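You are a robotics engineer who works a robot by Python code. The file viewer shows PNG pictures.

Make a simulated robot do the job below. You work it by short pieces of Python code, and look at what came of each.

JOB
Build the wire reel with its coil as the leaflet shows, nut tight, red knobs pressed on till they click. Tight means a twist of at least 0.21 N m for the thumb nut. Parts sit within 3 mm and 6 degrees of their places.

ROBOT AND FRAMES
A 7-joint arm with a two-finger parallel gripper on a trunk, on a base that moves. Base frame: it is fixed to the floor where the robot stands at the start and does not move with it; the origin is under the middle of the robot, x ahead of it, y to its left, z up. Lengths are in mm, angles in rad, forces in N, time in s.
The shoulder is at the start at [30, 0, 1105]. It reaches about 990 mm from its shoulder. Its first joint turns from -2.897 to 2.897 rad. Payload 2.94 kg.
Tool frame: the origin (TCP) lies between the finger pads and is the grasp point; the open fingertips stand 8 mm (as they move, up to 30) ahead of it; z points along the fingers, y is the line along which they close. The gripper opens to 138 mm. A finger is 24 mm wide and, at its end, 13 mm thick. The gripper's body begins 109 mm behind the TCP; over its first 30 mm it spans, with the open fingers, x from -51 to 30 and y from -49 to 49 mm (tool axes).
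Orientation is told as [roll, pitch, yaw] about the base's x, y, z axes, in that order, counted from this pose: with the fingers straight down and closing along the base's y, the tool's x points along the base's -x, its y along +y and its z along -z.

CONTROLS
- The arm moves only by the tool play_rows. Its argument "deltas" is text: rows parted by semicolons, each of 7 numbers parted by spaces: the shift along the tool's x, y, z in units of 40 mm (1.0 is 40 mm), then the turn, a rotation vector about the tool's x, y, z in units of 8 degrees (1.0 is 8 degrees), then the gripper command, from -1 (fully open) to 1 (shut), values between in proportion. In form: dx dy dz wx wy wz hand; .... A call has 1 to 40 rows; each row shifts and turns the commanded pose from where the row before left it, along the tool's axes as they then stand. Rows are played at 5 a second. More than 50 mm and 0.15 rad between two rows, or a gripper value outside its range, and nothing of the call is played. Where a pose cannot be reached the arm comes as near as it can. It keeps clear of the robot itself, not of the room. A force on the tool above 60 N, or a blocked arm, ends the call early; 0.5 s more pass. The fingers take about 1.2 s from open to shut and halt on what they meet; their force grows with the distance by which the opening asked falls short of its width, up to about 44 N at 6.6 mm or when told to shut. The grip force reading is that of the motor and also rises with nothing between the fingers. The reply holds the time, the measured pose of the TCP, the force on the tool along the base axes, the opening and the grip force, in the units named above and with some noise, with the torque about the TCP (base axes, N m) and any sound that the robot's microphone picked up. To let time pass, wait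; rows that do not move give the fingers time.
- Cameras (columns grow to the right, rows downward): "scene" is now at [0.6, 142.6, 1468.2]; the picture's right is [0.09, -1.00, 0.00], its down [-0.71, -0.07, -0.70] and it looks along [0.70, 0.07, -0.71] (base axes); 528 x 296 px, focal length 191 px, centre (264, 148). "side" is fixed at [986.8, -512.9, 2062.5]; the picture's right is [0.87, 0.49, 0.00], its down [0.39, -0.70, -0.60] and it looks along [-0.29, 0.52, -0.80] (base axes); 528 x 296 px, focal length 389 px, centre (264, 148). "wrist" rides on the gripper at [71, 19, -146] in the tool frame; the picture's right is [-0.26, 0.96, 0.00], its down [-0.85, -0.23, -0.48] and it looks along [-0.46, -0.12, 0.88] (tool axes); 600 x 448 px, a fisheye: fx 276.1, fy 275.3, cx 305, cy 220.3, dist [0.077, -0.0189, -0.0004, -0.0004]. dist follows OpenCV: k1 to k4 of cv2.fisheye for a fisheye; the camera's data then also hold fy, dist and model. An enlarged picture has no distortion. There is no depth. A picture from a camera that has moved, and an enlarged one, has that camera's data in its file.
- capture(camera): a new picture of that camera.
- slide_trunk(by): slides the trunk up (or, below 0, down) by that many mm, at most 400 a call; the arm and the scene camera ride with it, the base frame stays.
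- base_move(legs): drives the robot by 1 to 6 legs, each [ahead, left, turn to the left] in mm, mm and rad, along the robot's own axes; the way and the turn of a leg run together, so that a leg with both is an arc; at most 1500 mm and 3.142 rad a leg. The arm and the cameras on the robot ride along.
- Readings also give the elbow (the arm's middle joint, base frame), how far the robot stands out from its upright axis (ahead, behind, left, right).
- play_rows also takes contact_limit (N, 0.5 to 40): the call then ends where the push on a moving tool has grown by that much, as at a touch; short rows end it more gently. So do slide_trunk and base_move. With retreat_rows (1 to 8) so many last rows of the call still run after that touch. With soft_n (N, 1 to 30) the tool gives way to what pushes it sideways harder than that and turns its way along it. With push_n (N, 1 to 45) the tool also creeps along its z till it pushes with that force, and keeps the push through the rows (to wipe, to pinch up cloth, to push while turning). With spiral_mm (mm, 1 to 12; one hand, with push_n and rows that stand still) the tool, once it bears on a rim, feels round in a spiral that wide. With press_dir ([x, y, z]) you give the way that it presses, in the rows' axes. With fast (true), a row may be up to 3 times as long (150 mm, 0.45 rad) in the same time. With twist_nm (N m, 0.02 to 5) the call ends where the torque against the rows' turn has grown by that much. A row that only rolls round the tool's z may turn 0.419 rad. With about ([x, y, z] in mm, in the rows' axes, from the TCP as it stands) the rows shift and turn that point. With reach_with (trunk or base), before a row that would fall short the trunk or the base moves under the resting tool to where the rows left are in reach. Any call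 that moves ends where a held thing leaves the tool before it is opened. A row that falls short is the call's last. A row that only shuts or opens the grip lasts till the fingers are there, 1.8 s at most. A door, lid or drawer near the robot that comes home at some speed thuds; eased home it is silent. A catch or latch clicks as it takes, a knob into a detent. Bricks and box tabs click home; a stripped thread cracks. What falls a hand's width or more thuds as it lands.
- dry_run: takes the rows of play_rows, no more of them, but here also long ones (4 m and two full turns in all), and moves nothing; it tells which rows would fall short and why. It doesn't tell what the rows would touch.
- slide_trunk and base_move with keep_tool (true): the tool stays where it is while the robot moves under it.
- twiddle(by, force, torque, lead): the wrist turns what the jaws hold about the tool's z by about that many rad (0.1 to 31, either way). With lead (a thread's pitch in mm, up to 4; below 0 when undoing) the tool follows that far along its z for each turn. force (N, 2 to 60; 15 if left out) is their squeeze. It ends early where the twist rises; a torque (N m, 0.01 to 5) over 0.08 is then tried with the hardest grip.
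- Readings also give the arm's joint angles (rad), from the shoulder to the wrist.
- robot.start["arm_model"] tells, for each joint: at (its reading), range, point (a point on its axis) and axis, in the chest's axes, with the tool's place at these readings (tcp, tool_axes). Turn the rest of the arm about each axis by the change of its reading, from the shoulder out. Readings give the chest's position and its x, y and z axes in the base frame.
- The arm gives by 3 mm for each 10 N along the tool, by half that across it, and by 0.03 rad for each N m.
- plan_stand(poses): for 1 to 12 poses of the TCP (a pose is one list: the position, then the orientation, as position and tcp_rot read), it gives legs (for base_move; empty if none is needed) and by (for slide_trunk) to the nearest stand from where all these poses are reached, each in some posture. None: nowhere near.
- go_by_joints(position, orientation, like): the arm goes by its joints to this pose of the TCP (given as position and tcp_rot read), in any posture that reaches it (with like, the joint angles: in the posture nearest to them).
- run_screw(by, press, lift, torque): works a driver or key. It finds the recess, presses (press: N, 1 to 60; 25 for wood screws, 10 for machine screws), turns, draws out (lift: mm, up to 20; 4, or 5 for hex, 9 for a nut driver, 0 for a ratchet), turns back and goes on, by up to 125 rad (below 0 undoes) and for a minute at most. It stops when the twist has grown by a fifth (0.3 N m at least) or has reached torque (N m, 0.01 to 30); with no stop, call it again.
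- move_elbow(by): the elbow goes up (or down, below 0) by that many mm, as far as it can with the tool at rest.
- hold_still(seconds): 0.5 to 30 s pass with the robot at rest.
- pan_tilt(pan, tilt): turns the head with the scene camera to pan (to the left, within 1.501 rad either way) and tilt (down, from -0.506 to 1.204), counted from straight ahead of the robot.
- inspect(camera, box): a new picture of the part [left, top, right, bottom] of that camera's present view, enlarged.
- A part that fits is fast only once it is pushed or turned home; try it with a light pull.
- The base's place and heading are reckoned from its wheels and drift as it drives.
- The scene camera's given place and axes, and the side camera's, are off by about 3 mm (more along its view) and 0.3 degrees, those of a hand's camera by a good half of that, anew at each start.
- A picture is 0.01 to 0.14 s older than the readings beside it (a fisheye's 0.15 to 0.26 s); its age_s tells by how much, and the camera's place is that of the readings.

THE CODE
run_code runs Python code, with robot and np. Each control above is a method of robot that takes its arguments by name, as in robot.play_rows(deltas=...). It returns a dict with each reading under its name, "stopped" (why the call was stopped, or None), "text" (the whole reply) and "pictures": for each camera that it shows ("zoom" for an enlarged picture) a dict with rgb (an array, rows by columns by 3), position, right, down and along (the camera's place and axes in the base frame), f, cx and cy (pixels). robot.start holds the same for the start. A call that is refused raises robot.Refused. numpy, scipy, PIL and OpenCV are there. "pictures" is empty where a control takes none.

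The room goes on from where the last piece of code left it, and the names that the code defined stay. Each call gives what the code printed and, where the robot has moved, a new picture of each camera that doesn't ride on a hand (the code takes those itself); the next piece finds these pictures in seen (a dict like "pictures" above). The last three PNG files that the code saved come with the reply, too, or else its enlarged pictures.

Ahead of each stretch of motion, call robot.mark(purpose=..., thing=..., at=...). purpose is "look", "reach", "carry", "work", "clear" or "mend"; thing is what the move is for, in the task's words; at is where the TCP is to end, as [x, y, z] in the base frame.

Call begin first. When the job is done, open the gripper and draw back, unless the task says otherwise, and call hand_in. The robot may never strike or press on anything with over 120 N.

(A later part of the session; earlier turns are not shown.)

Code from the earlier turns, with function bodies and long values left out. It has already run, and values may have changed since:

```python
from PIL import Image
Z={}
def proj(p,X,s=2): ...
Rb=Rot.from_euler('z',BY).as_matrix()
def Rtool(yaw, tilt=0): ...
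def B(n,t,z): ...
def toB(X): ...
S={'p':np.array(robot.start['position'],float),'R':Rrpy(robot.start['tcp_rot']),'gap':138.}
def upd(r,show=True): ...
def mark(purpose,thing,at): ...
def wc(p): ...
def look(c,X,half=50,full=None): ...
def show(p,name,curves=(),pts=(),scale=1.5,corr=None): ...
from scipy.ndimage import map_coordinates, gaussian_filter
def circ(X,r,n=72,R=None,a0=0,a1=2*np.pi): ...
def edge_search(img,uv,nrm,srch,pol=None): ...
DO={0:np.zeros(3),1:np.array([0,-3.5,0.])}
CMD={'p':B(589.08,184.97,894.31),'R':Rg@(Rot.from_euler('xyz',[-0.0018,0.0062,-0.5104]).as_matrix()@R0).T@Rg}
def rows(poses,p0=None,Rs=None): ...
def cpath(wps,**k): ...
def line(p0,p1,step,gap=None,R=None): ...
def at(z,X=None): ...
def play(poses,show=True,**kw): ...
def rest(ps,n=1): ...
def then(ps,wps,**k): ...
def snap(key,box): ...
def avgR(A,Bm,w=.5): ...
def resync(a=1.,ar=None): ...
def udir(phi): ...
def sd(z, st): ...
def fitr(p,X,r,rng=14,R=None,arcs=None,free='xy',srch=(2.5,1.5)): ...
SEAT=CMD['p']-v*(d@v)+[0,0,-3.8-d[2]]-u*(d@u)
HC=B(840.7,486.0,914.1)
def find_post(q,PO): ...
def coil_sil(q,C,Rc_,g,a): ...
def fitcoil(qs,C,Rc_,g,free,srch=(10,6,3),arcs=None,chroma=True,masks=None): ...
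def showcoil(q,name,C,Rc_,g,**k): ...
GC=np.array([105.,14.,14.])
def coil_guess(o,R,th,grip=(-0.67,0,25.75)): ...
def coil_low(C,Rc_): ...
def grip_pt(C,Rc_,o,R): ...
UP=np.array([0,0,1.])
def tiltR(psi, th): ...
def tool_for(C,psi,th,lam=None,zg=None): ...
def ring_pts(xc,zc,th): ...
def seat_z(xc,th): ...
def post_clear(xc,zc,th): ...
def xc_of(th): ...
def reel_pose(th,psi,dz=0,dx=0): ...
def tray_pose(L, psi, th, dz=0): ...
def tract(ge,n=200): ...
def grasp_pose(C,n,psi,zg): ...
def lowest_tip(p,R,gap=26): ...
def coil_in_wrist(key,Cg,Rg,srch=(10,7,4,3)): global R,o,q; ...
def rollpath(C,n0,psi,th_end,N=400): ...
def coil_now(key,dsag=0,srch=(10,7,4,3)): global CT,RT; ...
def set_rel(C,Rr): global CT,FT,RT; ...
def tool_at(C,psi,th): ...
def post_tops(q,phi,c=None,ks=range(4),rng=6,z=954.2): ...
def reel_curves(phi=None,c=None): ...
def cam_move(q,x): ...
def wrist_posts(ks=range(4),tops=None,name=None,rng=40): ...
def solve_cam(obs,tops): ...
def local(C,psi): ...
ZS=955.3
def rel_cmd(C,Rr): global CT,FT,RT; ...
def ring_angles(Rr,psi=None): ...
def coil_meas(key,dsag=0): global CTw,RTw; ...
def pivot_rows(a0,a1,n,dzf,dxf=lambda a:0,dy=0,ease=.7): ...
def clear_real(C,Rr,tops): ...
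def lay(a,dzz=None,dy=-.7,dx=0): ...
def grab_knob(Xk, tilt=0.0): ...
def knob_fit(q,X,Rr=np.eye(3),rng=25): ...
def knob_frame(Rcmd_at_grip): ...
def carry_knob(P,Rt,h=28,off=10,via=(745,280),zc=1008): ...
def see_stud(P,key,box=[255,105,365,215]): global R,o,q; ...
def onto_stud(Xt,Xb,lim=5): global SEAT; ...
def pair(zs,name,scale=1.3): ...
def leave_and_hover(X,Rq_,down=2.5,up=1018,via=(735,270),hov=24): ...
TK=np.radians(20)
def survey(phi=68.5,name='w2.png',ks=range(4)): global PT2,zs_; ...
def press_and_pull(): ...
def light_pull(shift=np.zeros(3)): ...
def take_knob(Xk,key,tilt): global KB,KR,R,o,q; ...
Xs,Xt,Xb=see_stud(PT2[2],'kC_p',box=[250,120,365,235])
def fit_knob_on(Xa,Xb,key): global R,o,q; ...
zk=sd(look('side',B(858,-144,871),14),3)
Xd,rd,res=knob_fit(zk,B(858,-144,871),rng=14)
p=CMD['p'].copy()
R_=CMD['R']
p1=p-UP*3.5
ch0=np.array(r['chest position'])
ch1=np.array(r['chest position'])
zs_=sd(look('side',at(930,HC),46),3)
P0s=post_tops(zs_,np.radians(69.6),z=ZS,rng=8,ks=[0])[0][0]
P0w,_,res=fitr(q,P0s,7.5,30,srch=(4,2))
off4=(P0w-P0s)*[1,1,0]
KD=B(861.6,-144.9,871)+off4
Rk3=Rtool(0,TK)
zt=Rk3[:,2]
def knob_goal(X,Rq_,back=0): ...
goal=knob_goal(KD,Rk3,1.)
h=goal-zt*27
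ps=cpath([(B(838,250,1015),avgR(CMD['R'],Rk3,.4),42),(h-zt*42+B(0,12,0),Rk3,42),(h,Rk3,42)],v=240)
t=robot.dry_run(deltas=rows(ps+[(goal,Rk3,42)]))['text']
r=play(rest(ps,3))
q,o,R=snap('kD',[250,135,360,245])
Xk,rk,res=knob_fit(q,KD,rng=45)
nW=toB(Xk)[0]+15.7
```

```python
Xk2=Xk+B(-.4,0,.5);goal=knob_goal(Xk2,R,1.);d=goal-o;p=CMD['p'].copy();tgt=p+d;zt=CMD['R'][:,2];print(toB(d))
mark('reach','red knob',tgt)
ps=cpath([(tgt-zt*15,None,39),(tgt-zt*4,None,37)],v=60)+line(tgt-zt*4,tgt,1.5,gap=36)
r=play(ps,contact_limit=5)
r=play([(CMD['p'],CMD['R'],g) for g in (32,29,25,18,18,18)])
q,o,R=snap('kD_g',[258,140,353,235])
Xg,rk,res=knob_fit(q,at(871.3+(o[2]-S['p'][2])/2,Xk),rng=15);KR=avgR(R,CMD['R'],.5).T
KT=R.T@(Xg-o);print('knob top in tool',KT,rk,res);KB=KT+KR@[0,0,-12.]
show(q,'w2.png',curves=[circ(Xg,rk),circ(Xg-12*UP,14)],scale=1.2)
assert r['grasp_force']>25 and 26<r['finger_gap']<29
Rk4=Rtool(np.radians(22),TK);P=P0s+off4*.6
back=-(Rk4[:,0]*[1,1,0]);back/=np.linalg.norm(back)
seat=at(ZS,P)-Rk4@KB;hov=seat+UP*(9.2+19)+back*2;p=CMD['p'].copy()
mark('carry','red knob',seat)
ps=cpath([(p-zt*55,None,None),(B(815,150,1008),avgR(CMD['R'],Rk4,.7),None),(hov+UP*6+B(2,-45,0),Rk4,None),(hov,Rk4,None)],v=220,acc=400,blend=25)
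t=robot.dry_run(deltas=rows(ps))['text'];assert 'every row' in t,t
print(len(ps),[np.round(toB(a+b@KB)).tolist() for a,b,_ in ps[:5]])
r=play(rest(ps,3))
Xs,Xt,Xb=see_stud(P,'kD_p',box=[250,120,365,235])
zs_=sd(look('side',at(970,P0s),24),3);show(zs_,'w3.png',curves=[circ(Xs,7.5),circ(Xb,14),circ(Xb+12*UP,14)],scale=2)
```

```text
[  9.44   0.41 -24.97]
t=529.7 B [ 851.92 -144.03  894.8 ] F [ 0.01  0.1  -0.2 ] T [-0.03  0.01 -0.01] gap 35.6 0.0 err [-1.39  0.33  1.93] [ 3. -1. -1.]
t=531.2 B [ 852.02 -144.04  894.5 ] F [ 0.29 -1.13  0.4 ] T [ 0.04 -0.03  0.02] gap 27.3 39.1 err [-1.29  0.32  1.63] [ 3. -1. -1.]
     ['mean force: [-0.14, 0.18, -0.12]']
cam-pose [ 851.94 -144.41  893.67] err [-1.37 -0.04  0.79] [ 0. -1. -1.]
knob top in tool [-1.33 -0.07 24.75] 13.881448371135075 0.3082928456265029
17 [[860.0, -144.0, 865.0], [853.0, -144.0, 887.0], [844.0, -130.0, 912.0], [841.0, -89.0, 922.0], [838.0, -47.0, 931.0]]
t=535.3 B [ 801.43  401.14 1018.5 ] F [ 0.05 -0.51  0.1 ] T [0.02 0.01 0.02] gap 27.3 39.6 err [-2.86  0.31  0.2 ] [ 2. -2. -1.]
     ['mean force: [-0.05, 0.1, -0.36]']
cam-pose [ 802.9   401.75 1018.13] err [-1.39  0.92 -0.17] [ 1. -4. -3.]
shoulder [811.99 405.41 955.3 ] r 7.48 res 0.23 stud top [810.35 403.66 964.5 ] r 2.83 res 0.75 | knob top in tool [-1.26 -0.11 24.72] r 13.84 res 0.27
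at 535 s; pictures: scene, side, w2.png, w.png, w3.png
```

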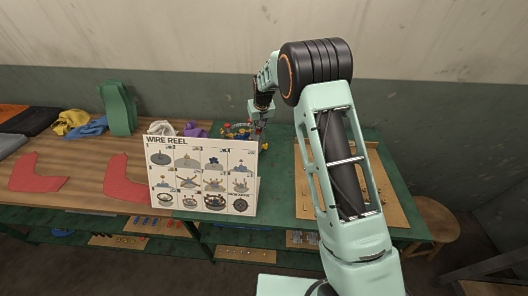

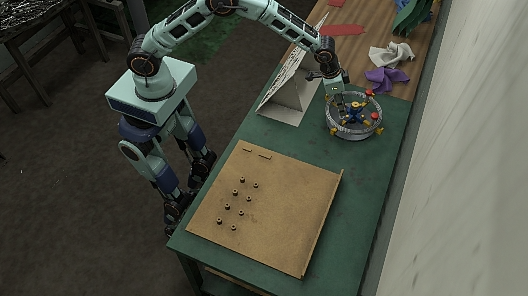

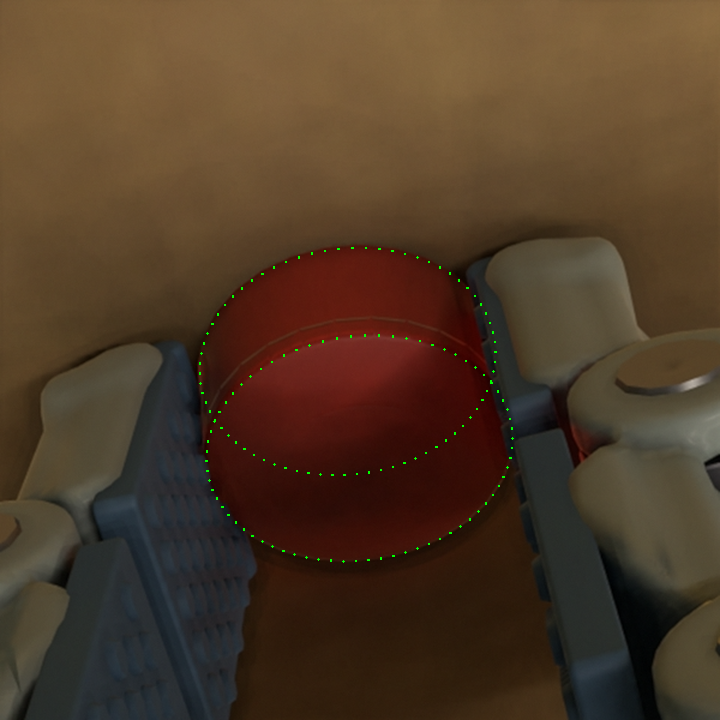

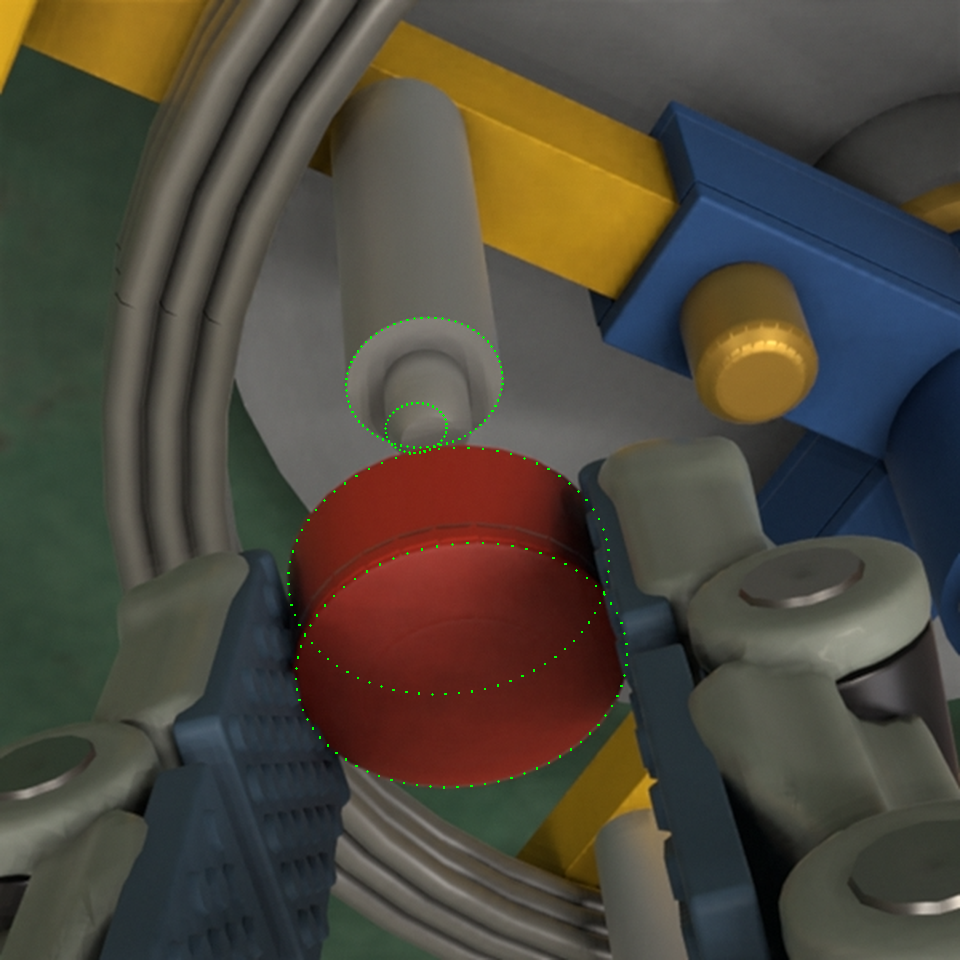

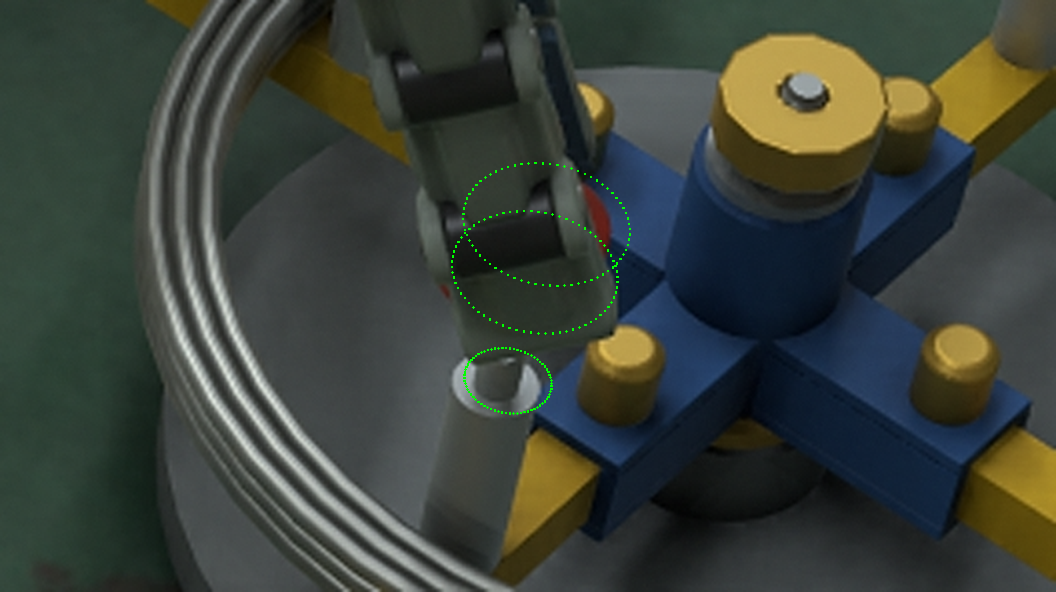

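```python
KB=np.array([-.58,.04,22.8])+KR@[0,0,-12.];Xb=o+R@KB
Xa=at(ZS+9.2,Xs)+udir(np.radians(69.6))*.15
print(fit_knob_on(Xa,Xb,'kD_r'))
zs_=sd(look('side',at(945,P0s),24),3);show(zs_,'w3.png',scale=2)
```

```text
d [  1.18   0.34 -20.44]
t=538.5 B [805.04 401.07 989.9 ] F [-0.32  0.84  1.1 ] T [ 0.05 -0.01  0.02] gap 27.3 39.2 err [-0.42 -0.09  1.24] [ 4. -5. -0.]
left to seat 0.00
t=540.5 B [805.67 400.31 987.9 ] F [-0.5   0.05 12.1 ] T [ 0.15 -0.08  0.05] gap 27.3 39.2 err [ 0.21 -0.86  8.24] [  9. -12.  -2.]
     ['heard: snap']
sank 2.0 snap
cam-pose [805.53 400.82 987.97] err [ 0.07 -0.35  8.31] [  8. -13.  -2.]
t=542.8 B [804.82 401.9  993.  ] F [ 0.71  2.04 -1.8 ] T [ 0.12 -0.03  0.  ] gap 27.3 39.1 err [-0.64  0.73 -0.2 ] [ 6. -4. -1.]
     ['mean force: [0.43, 1.55, -0.88]']
rose 5.1
cam-pose [804.84 400.26 992.89] err [-0.62 -0.91 -0.31] [ 2. -5. -2.]
True
at 543 s; pictures: scene, side, w.png, w3.png
```

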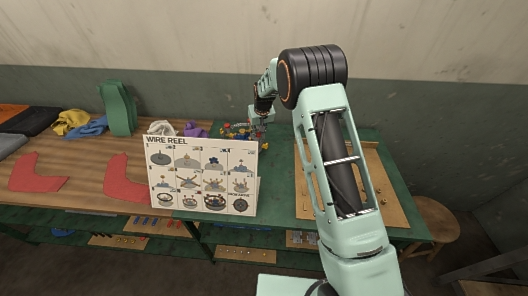

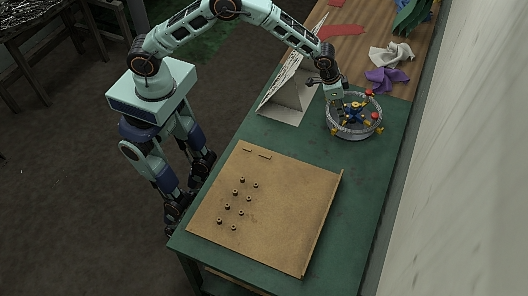

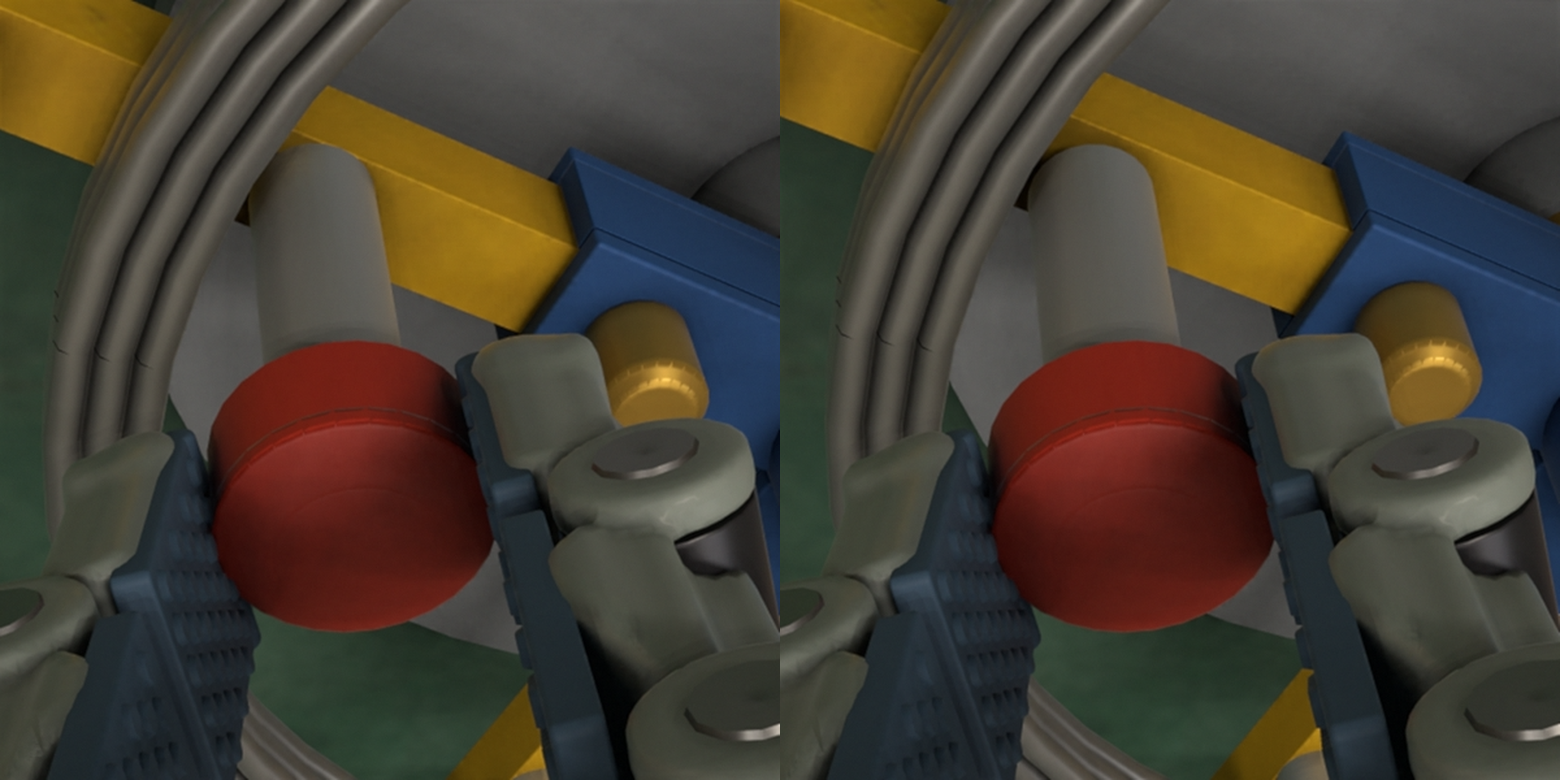

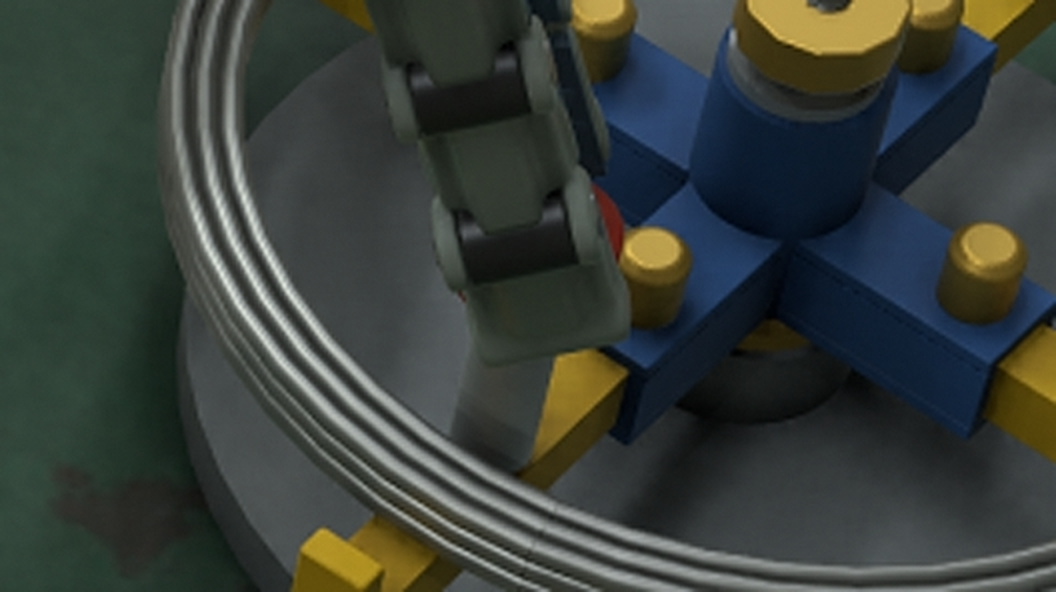

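```python
p=CMD['p'].copy();R_=CMD['R'];end=B(745,250,1075);mark('clear','red knob',end);p1=p-UP*4.2
ps=[(p-UP*2,R_,18),(p1,R_,18),(p1,R_,28),(p1,R_,34),(p1+UP*1,R_,42)]
ps=then(ps,[(at(1030,p)-R_[:,2]*[1,1,0]*15,None,50),(end,None,80)],v=180)
t=robot.dry_run(deltas=rows(ps))['text'];assert 'every row' in t,t
r=play(rest(ps,3))
zs_=sd(look('side',at(930,HC),46),3)
C6,R6,_,res=fitcoil([zs_],B(841.,486.3,915.8),np.eye(3),GC,[0,1],srch=(3,2),chroma=False);print('coil',toB(C6),res)
Xc,rc,res=fitr(zs_,at(963.8,HC),3,5,free='xyr');print('spindle',toB(Xc),rc,res)
full=wc(robot.capture(camera='wrist')['pictures']['wrist']);zw=wc(look('wrist',at(930,HC),110,full))
KN={}
for k in range(4):
    X=at(967.3,HC+87*udir(np.radians(69.3)+k*np.pi/2));zk=sd(look('side',X,14),3);Xk,rk,res=knob_fit(zk,X,rng=16);KN[k]=Xk
    zk2=wc(look('wrist',X,22,full));Xw,rw,res2=knob_fit(zk2,X+off4,rng=45)
    v=toB(Xk-Xc);print(k,toB(Xk),'r %.1f phi %.1f'%(np.hypot(v[0],v[1]),(np.degrees(np.arctan2(-v[1],-v[0]))-90*k)%360),'knob r %.2f res %.2f'%(rk,res),'| wrist',toB(Xw-Xk),'%.2f %.2f'%(rw,res2))
show(zs_,'w2.png',scale=2.4);show(zw,'w.png',scale=1.7);print(list(Z.keys()))
```

```text
t=546.8 B [ 743.63  247.38 1075.6 ] F [-0.1  -0.99  0.2 ] T [0.   0.02 0.  ] gap 80.1 0.0 err [-1.37 -2.62  0.6 ] [ 5. -3. -2.]
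     ['mean force: [-0.09, 0.04, 0.17]']
coil [841.05 486.66 915.8 ] 0.3680991106228655
spindle [840.98 485.7  963.8 ] 2.85627935851384 0.1064216552691088
0 [811.7  403.16 967.3 ] r 87.6 phi 70.5 knob r 13.94 res 0.21 | wrist [ 0.5 -0.5  0. ] 13.91 0.31
1 [924.23 456.57 967.3 ] r 88.2 phi 70.7 knob r 13.91 res 0.31 | wrist [-0.23 -1.36  0.  ] 13.81 0.88
2 [871.05 568.73 967.3 ] r 88.3 phi 70.1 knob r 13.71 res 0.31 | wrist [ 0.7  -1.71  0.  ] 13.66 0.55
3 [757.9  515.21 967.3 ] r 88.2 phi 70.4 knob r 13.78 res 0.22 | wrist [ 1.04 -0.92  0.  ] 13.80 0.35
['s_base', 's_hub', 's_wash', 's_pins', 's_nut', 's_arms', 'c_hub', 'c_wash', 'c_nut', 'c_arms', 'c_base', 'w0', 's_leaf', 'c_leaf', 's_rob', 'w0a', 'w0b', 's_leg', 'w1', 'w1a', 'w1b', 'w1c', 'w1d', 'w2', 'w2a', 'w2b', 'w2c', 'w2d', 's2', 'w3a', 'w4a', 's4', 'w4b', 'w5a', 'w6a', 'w7a', 'w8a', 'w9a', 'w10a', 'w11a', 'w12a', 's12', 'w13a', 'w14a', 'w14b', 'w15a', 'w16a', 'w16b', 's16', 'w17a', 'w18a', 'w19a', 'w20a', 'w21a', 'w22a', 'w23a', 'c23', 'w24a', 'w24b', 'w25a', 'w26a', 's26', 'c26', 'w27a', 'c27', 'w28a', 's28', 'w29a', 's29', 'w30a', 'w31a', 'w32a', 'w33a', 'w34a', 'w35a', 'w36a', 'w37a', 'w38a', 'w39a', 'w40a', 'w41a', 'w42a', 'w43a', 'w44a', 'w45a', 'w45b', 'w46a', 'w47a', 'w48a', 'w49a', 'w49b', 'w50a', 'w51a', 'w52a', 'w53a', 'w53b', 'w54a', 'w55a', 'w56a', 'w56b', 'w57a', 'w58a', 'w59a', 'w60a', 'w61a', 'w62a', 'w63a', 'w64a', 'w65a', 'w66a', 'w67a', 'w68a', 'w69a', 'coil_h', 'posts_done', 'coil_a', 'coil_b', 'kA_h', 'coil_g', 'coil_g2', 'coil_l', 'hold', 'coil_m', 'coil_m2', 'coil_r', 'coil_r2', 'coil_r3', 'coil_up', 'coil_hov', 'coil_seat', 'coil_24', 'coil_3', 'coil_0', 'kA', 'coil_done', 'kA_g', 'kA_p', 'kA_q', 'kA_r', 'kB', 'kB_g', 'kB_p', 'kB_r', 'kB_r2', 'kC', 'kC_g', 'kC_p', 'kC_r', 'kC_r2', 'after_base',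 'kD', 'kD_g', 'kD_p', 'kD_r', 'kD_r2']
at 547 s; pictures: scene, side, w2.png, w.png
```

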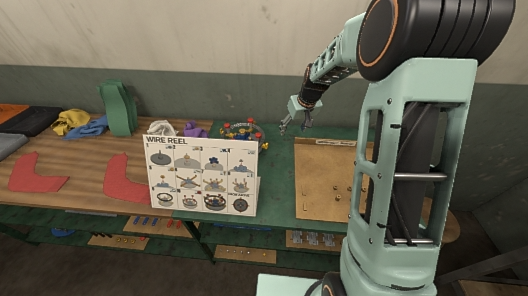

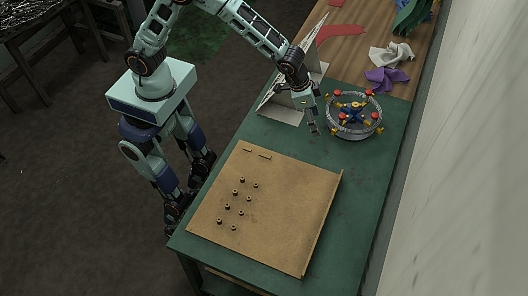

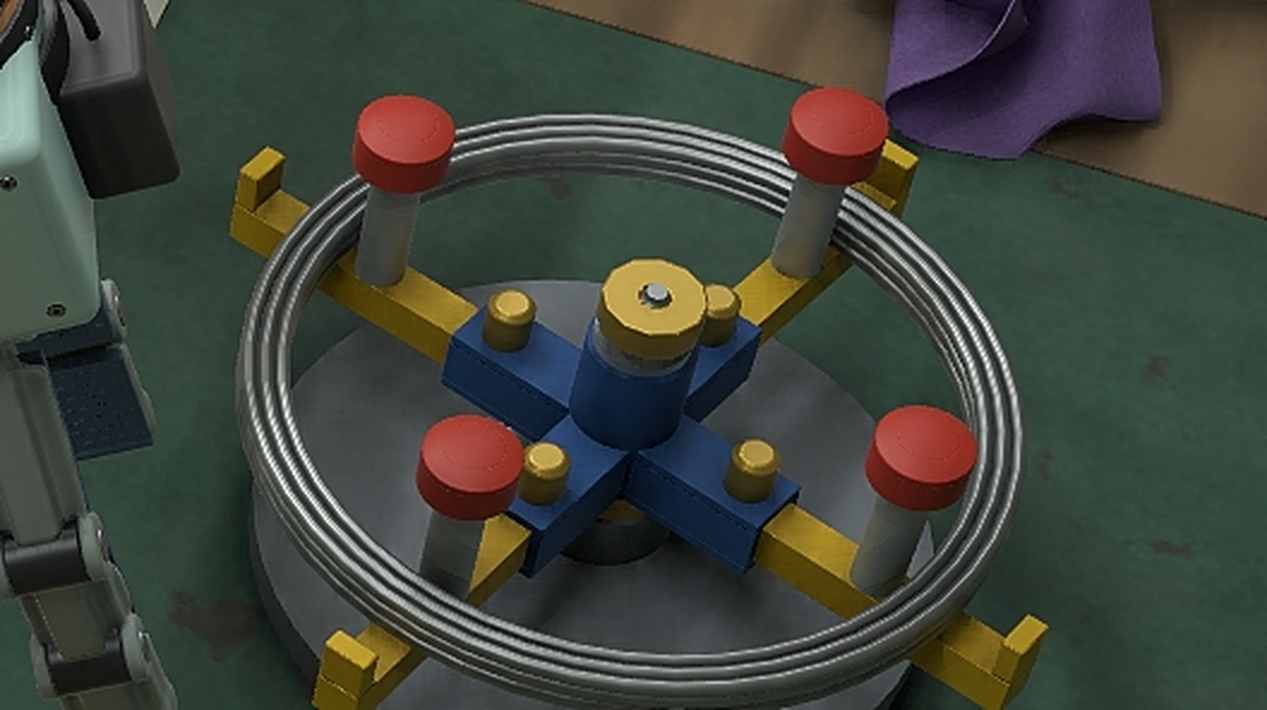

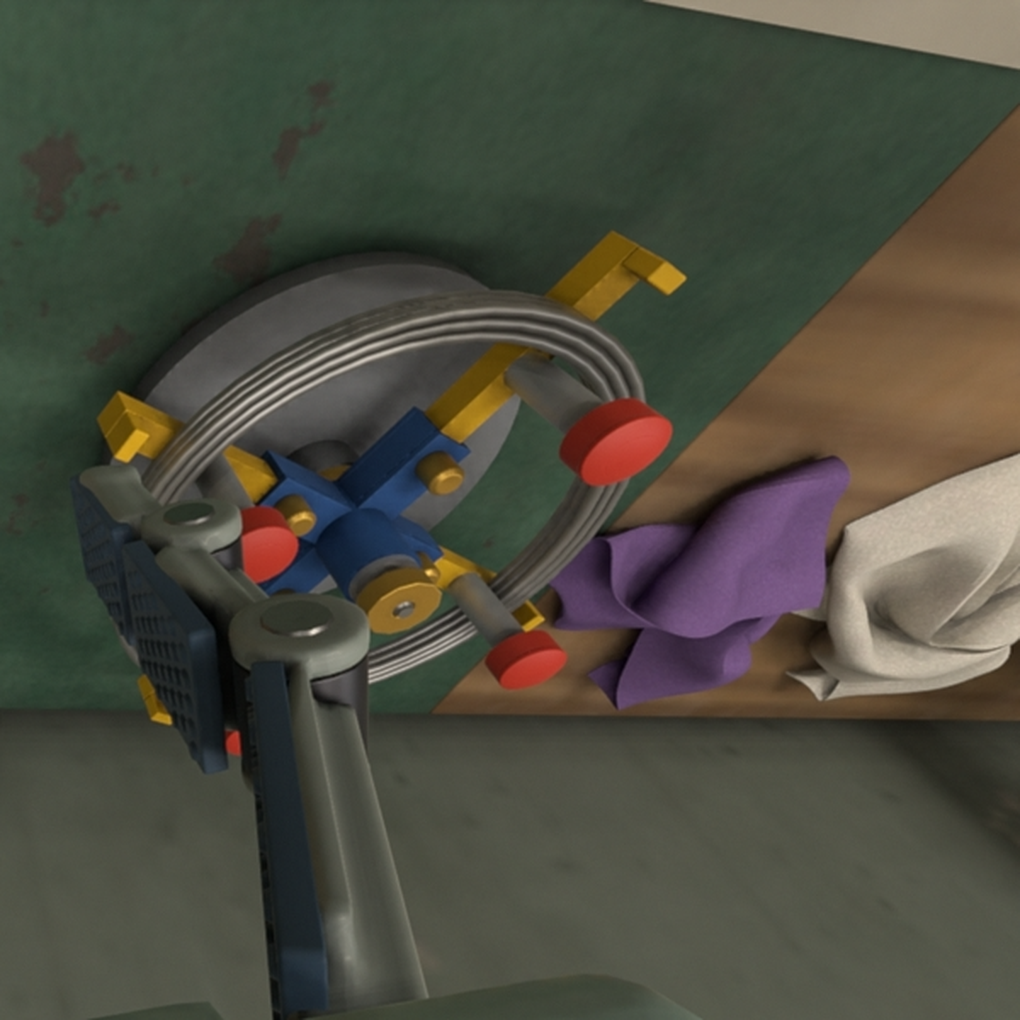

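```python
from PIL import ImageDraw
def topview(q,X,half=24,px=300):
    s=np.linspace(-half,half,px);a,b=np.meshgrid(s,s);P=X+np.stack([-b.ravel(),-a.ravel(),0*a.ravel()],1)@Rb.T
    uv=proj(q,P,1);im=np.asarray(q['rgb']).astype(float)
    return np.stack([map_coordinates(im[...,c],[uv[:,1]-.5,uv[:,0]-.5],order=1,cval=0).reshape(px,px) for c in range(3)],-1).astype('uint8')
def nut_angle(q,X):
    Xn,rn,res=fitr(q,X,17,14,free='xyr',srch=(5,3))
    img=np.stack([gaussian_filter(np.asarray(q['rgb'])[...,c].astype(float),.7) for c in range(3)],-1)
    a=np.radians(np.arange(0,360,1.5));e=np.stack([np.cos(a),np.sin(a),0*a],1)@Rb.T
    uv=proj(q,Xn+rn*e,1);d=proj(q,Xn+(rn+1)*e,1)-uv;L=np.linalg.norm(d,axis=1);E,m=edge_search(img,uv,d/L[:,None],2.5)
    dr=np.clip(((E-uv)*d).sum(1)/L**2,-.6,.6);c=(dr*np.exp(12j*a)).mean()
    return Xn,rn,np.degrees(np.angle(c))/12,abs(c)
zn=sd(look('side',at(962,HC),16),3);ims=[]
for name,q_ in [(k,sd(Z[k],3)) for k in('s16','s26','s28','s29')]+[('posts',sd(Z['posts_done'],3)),('coil',Z['coil_done']),('now',zn)]:
    try:
        Xn,rn,ang,amp=nut_angle(q_,at(962,HC));print(name,np.round(toB(Xn),1),'r %.2f angle %.1f amp %.2f'%(rn,ang,amp))
    except Exception as e: print(name,e)
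    im=Image.fromarray(topview(q_,at(962,HC)));ImageDraw.Draw(im).text((4,4),name);ims.append(im)
im=Image.new('RGB',(1200,600))
for i,a in enumerate(ims): im.paste(a,(300*(i%4),300*(i//4)))
im.save('w.png');show(zn,'w2.png',scale=2)
```

```text
s16 [840.5 472.1 962. ] r 15.18 angle 9.7 amp 0.04
s26 [840.3 485.2 962. ] r 14.53 angle 11.4 amp 0.07
s28 [841.1 485.  962. ] r 14.48 angle 10.5 amp 0.08
s29 [840.8 485.2 962. ] r 14.35 angle 10.2 amp 0.09
posts [841.1 485.3 962. ] r 14.61 angle 10.3 amp 0.08
coil [841.  485.3 962. ] r 14.57 angle 9.4 amp 0.08
now [843.7 485.7 962. ] r 16.61 angle 10.0 amp 0.04
at 547 s; pictures: w.png, w2.png
```

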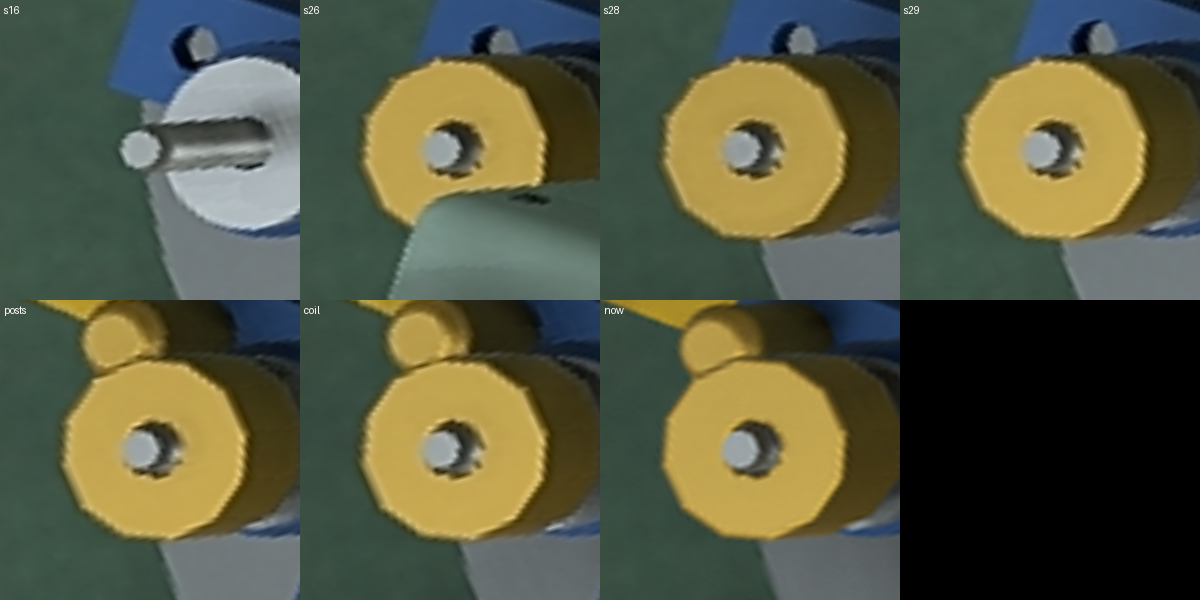

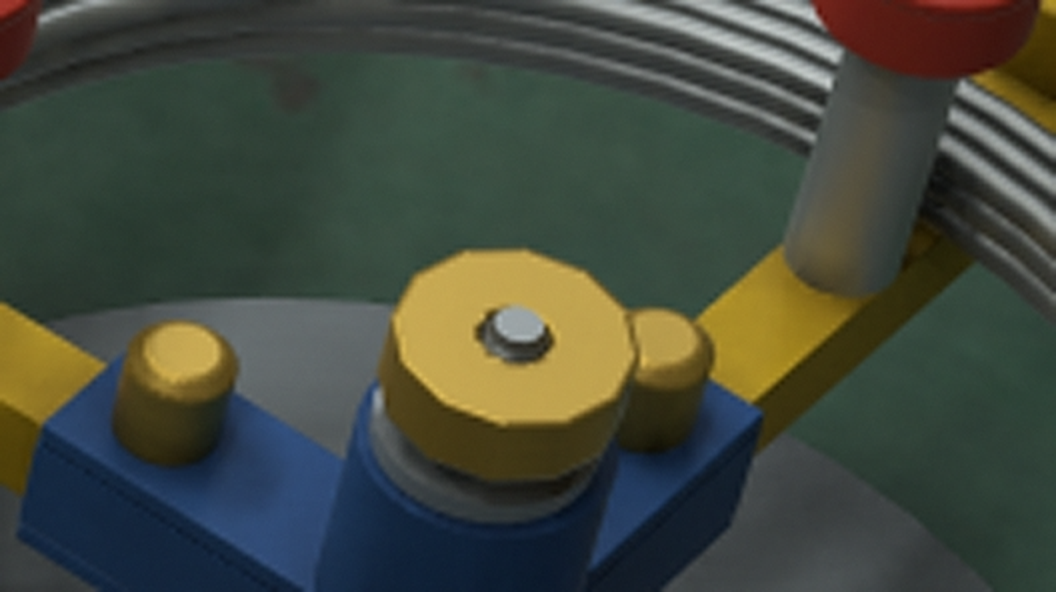

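Request:
hand_in()

```text
Handed in.
```

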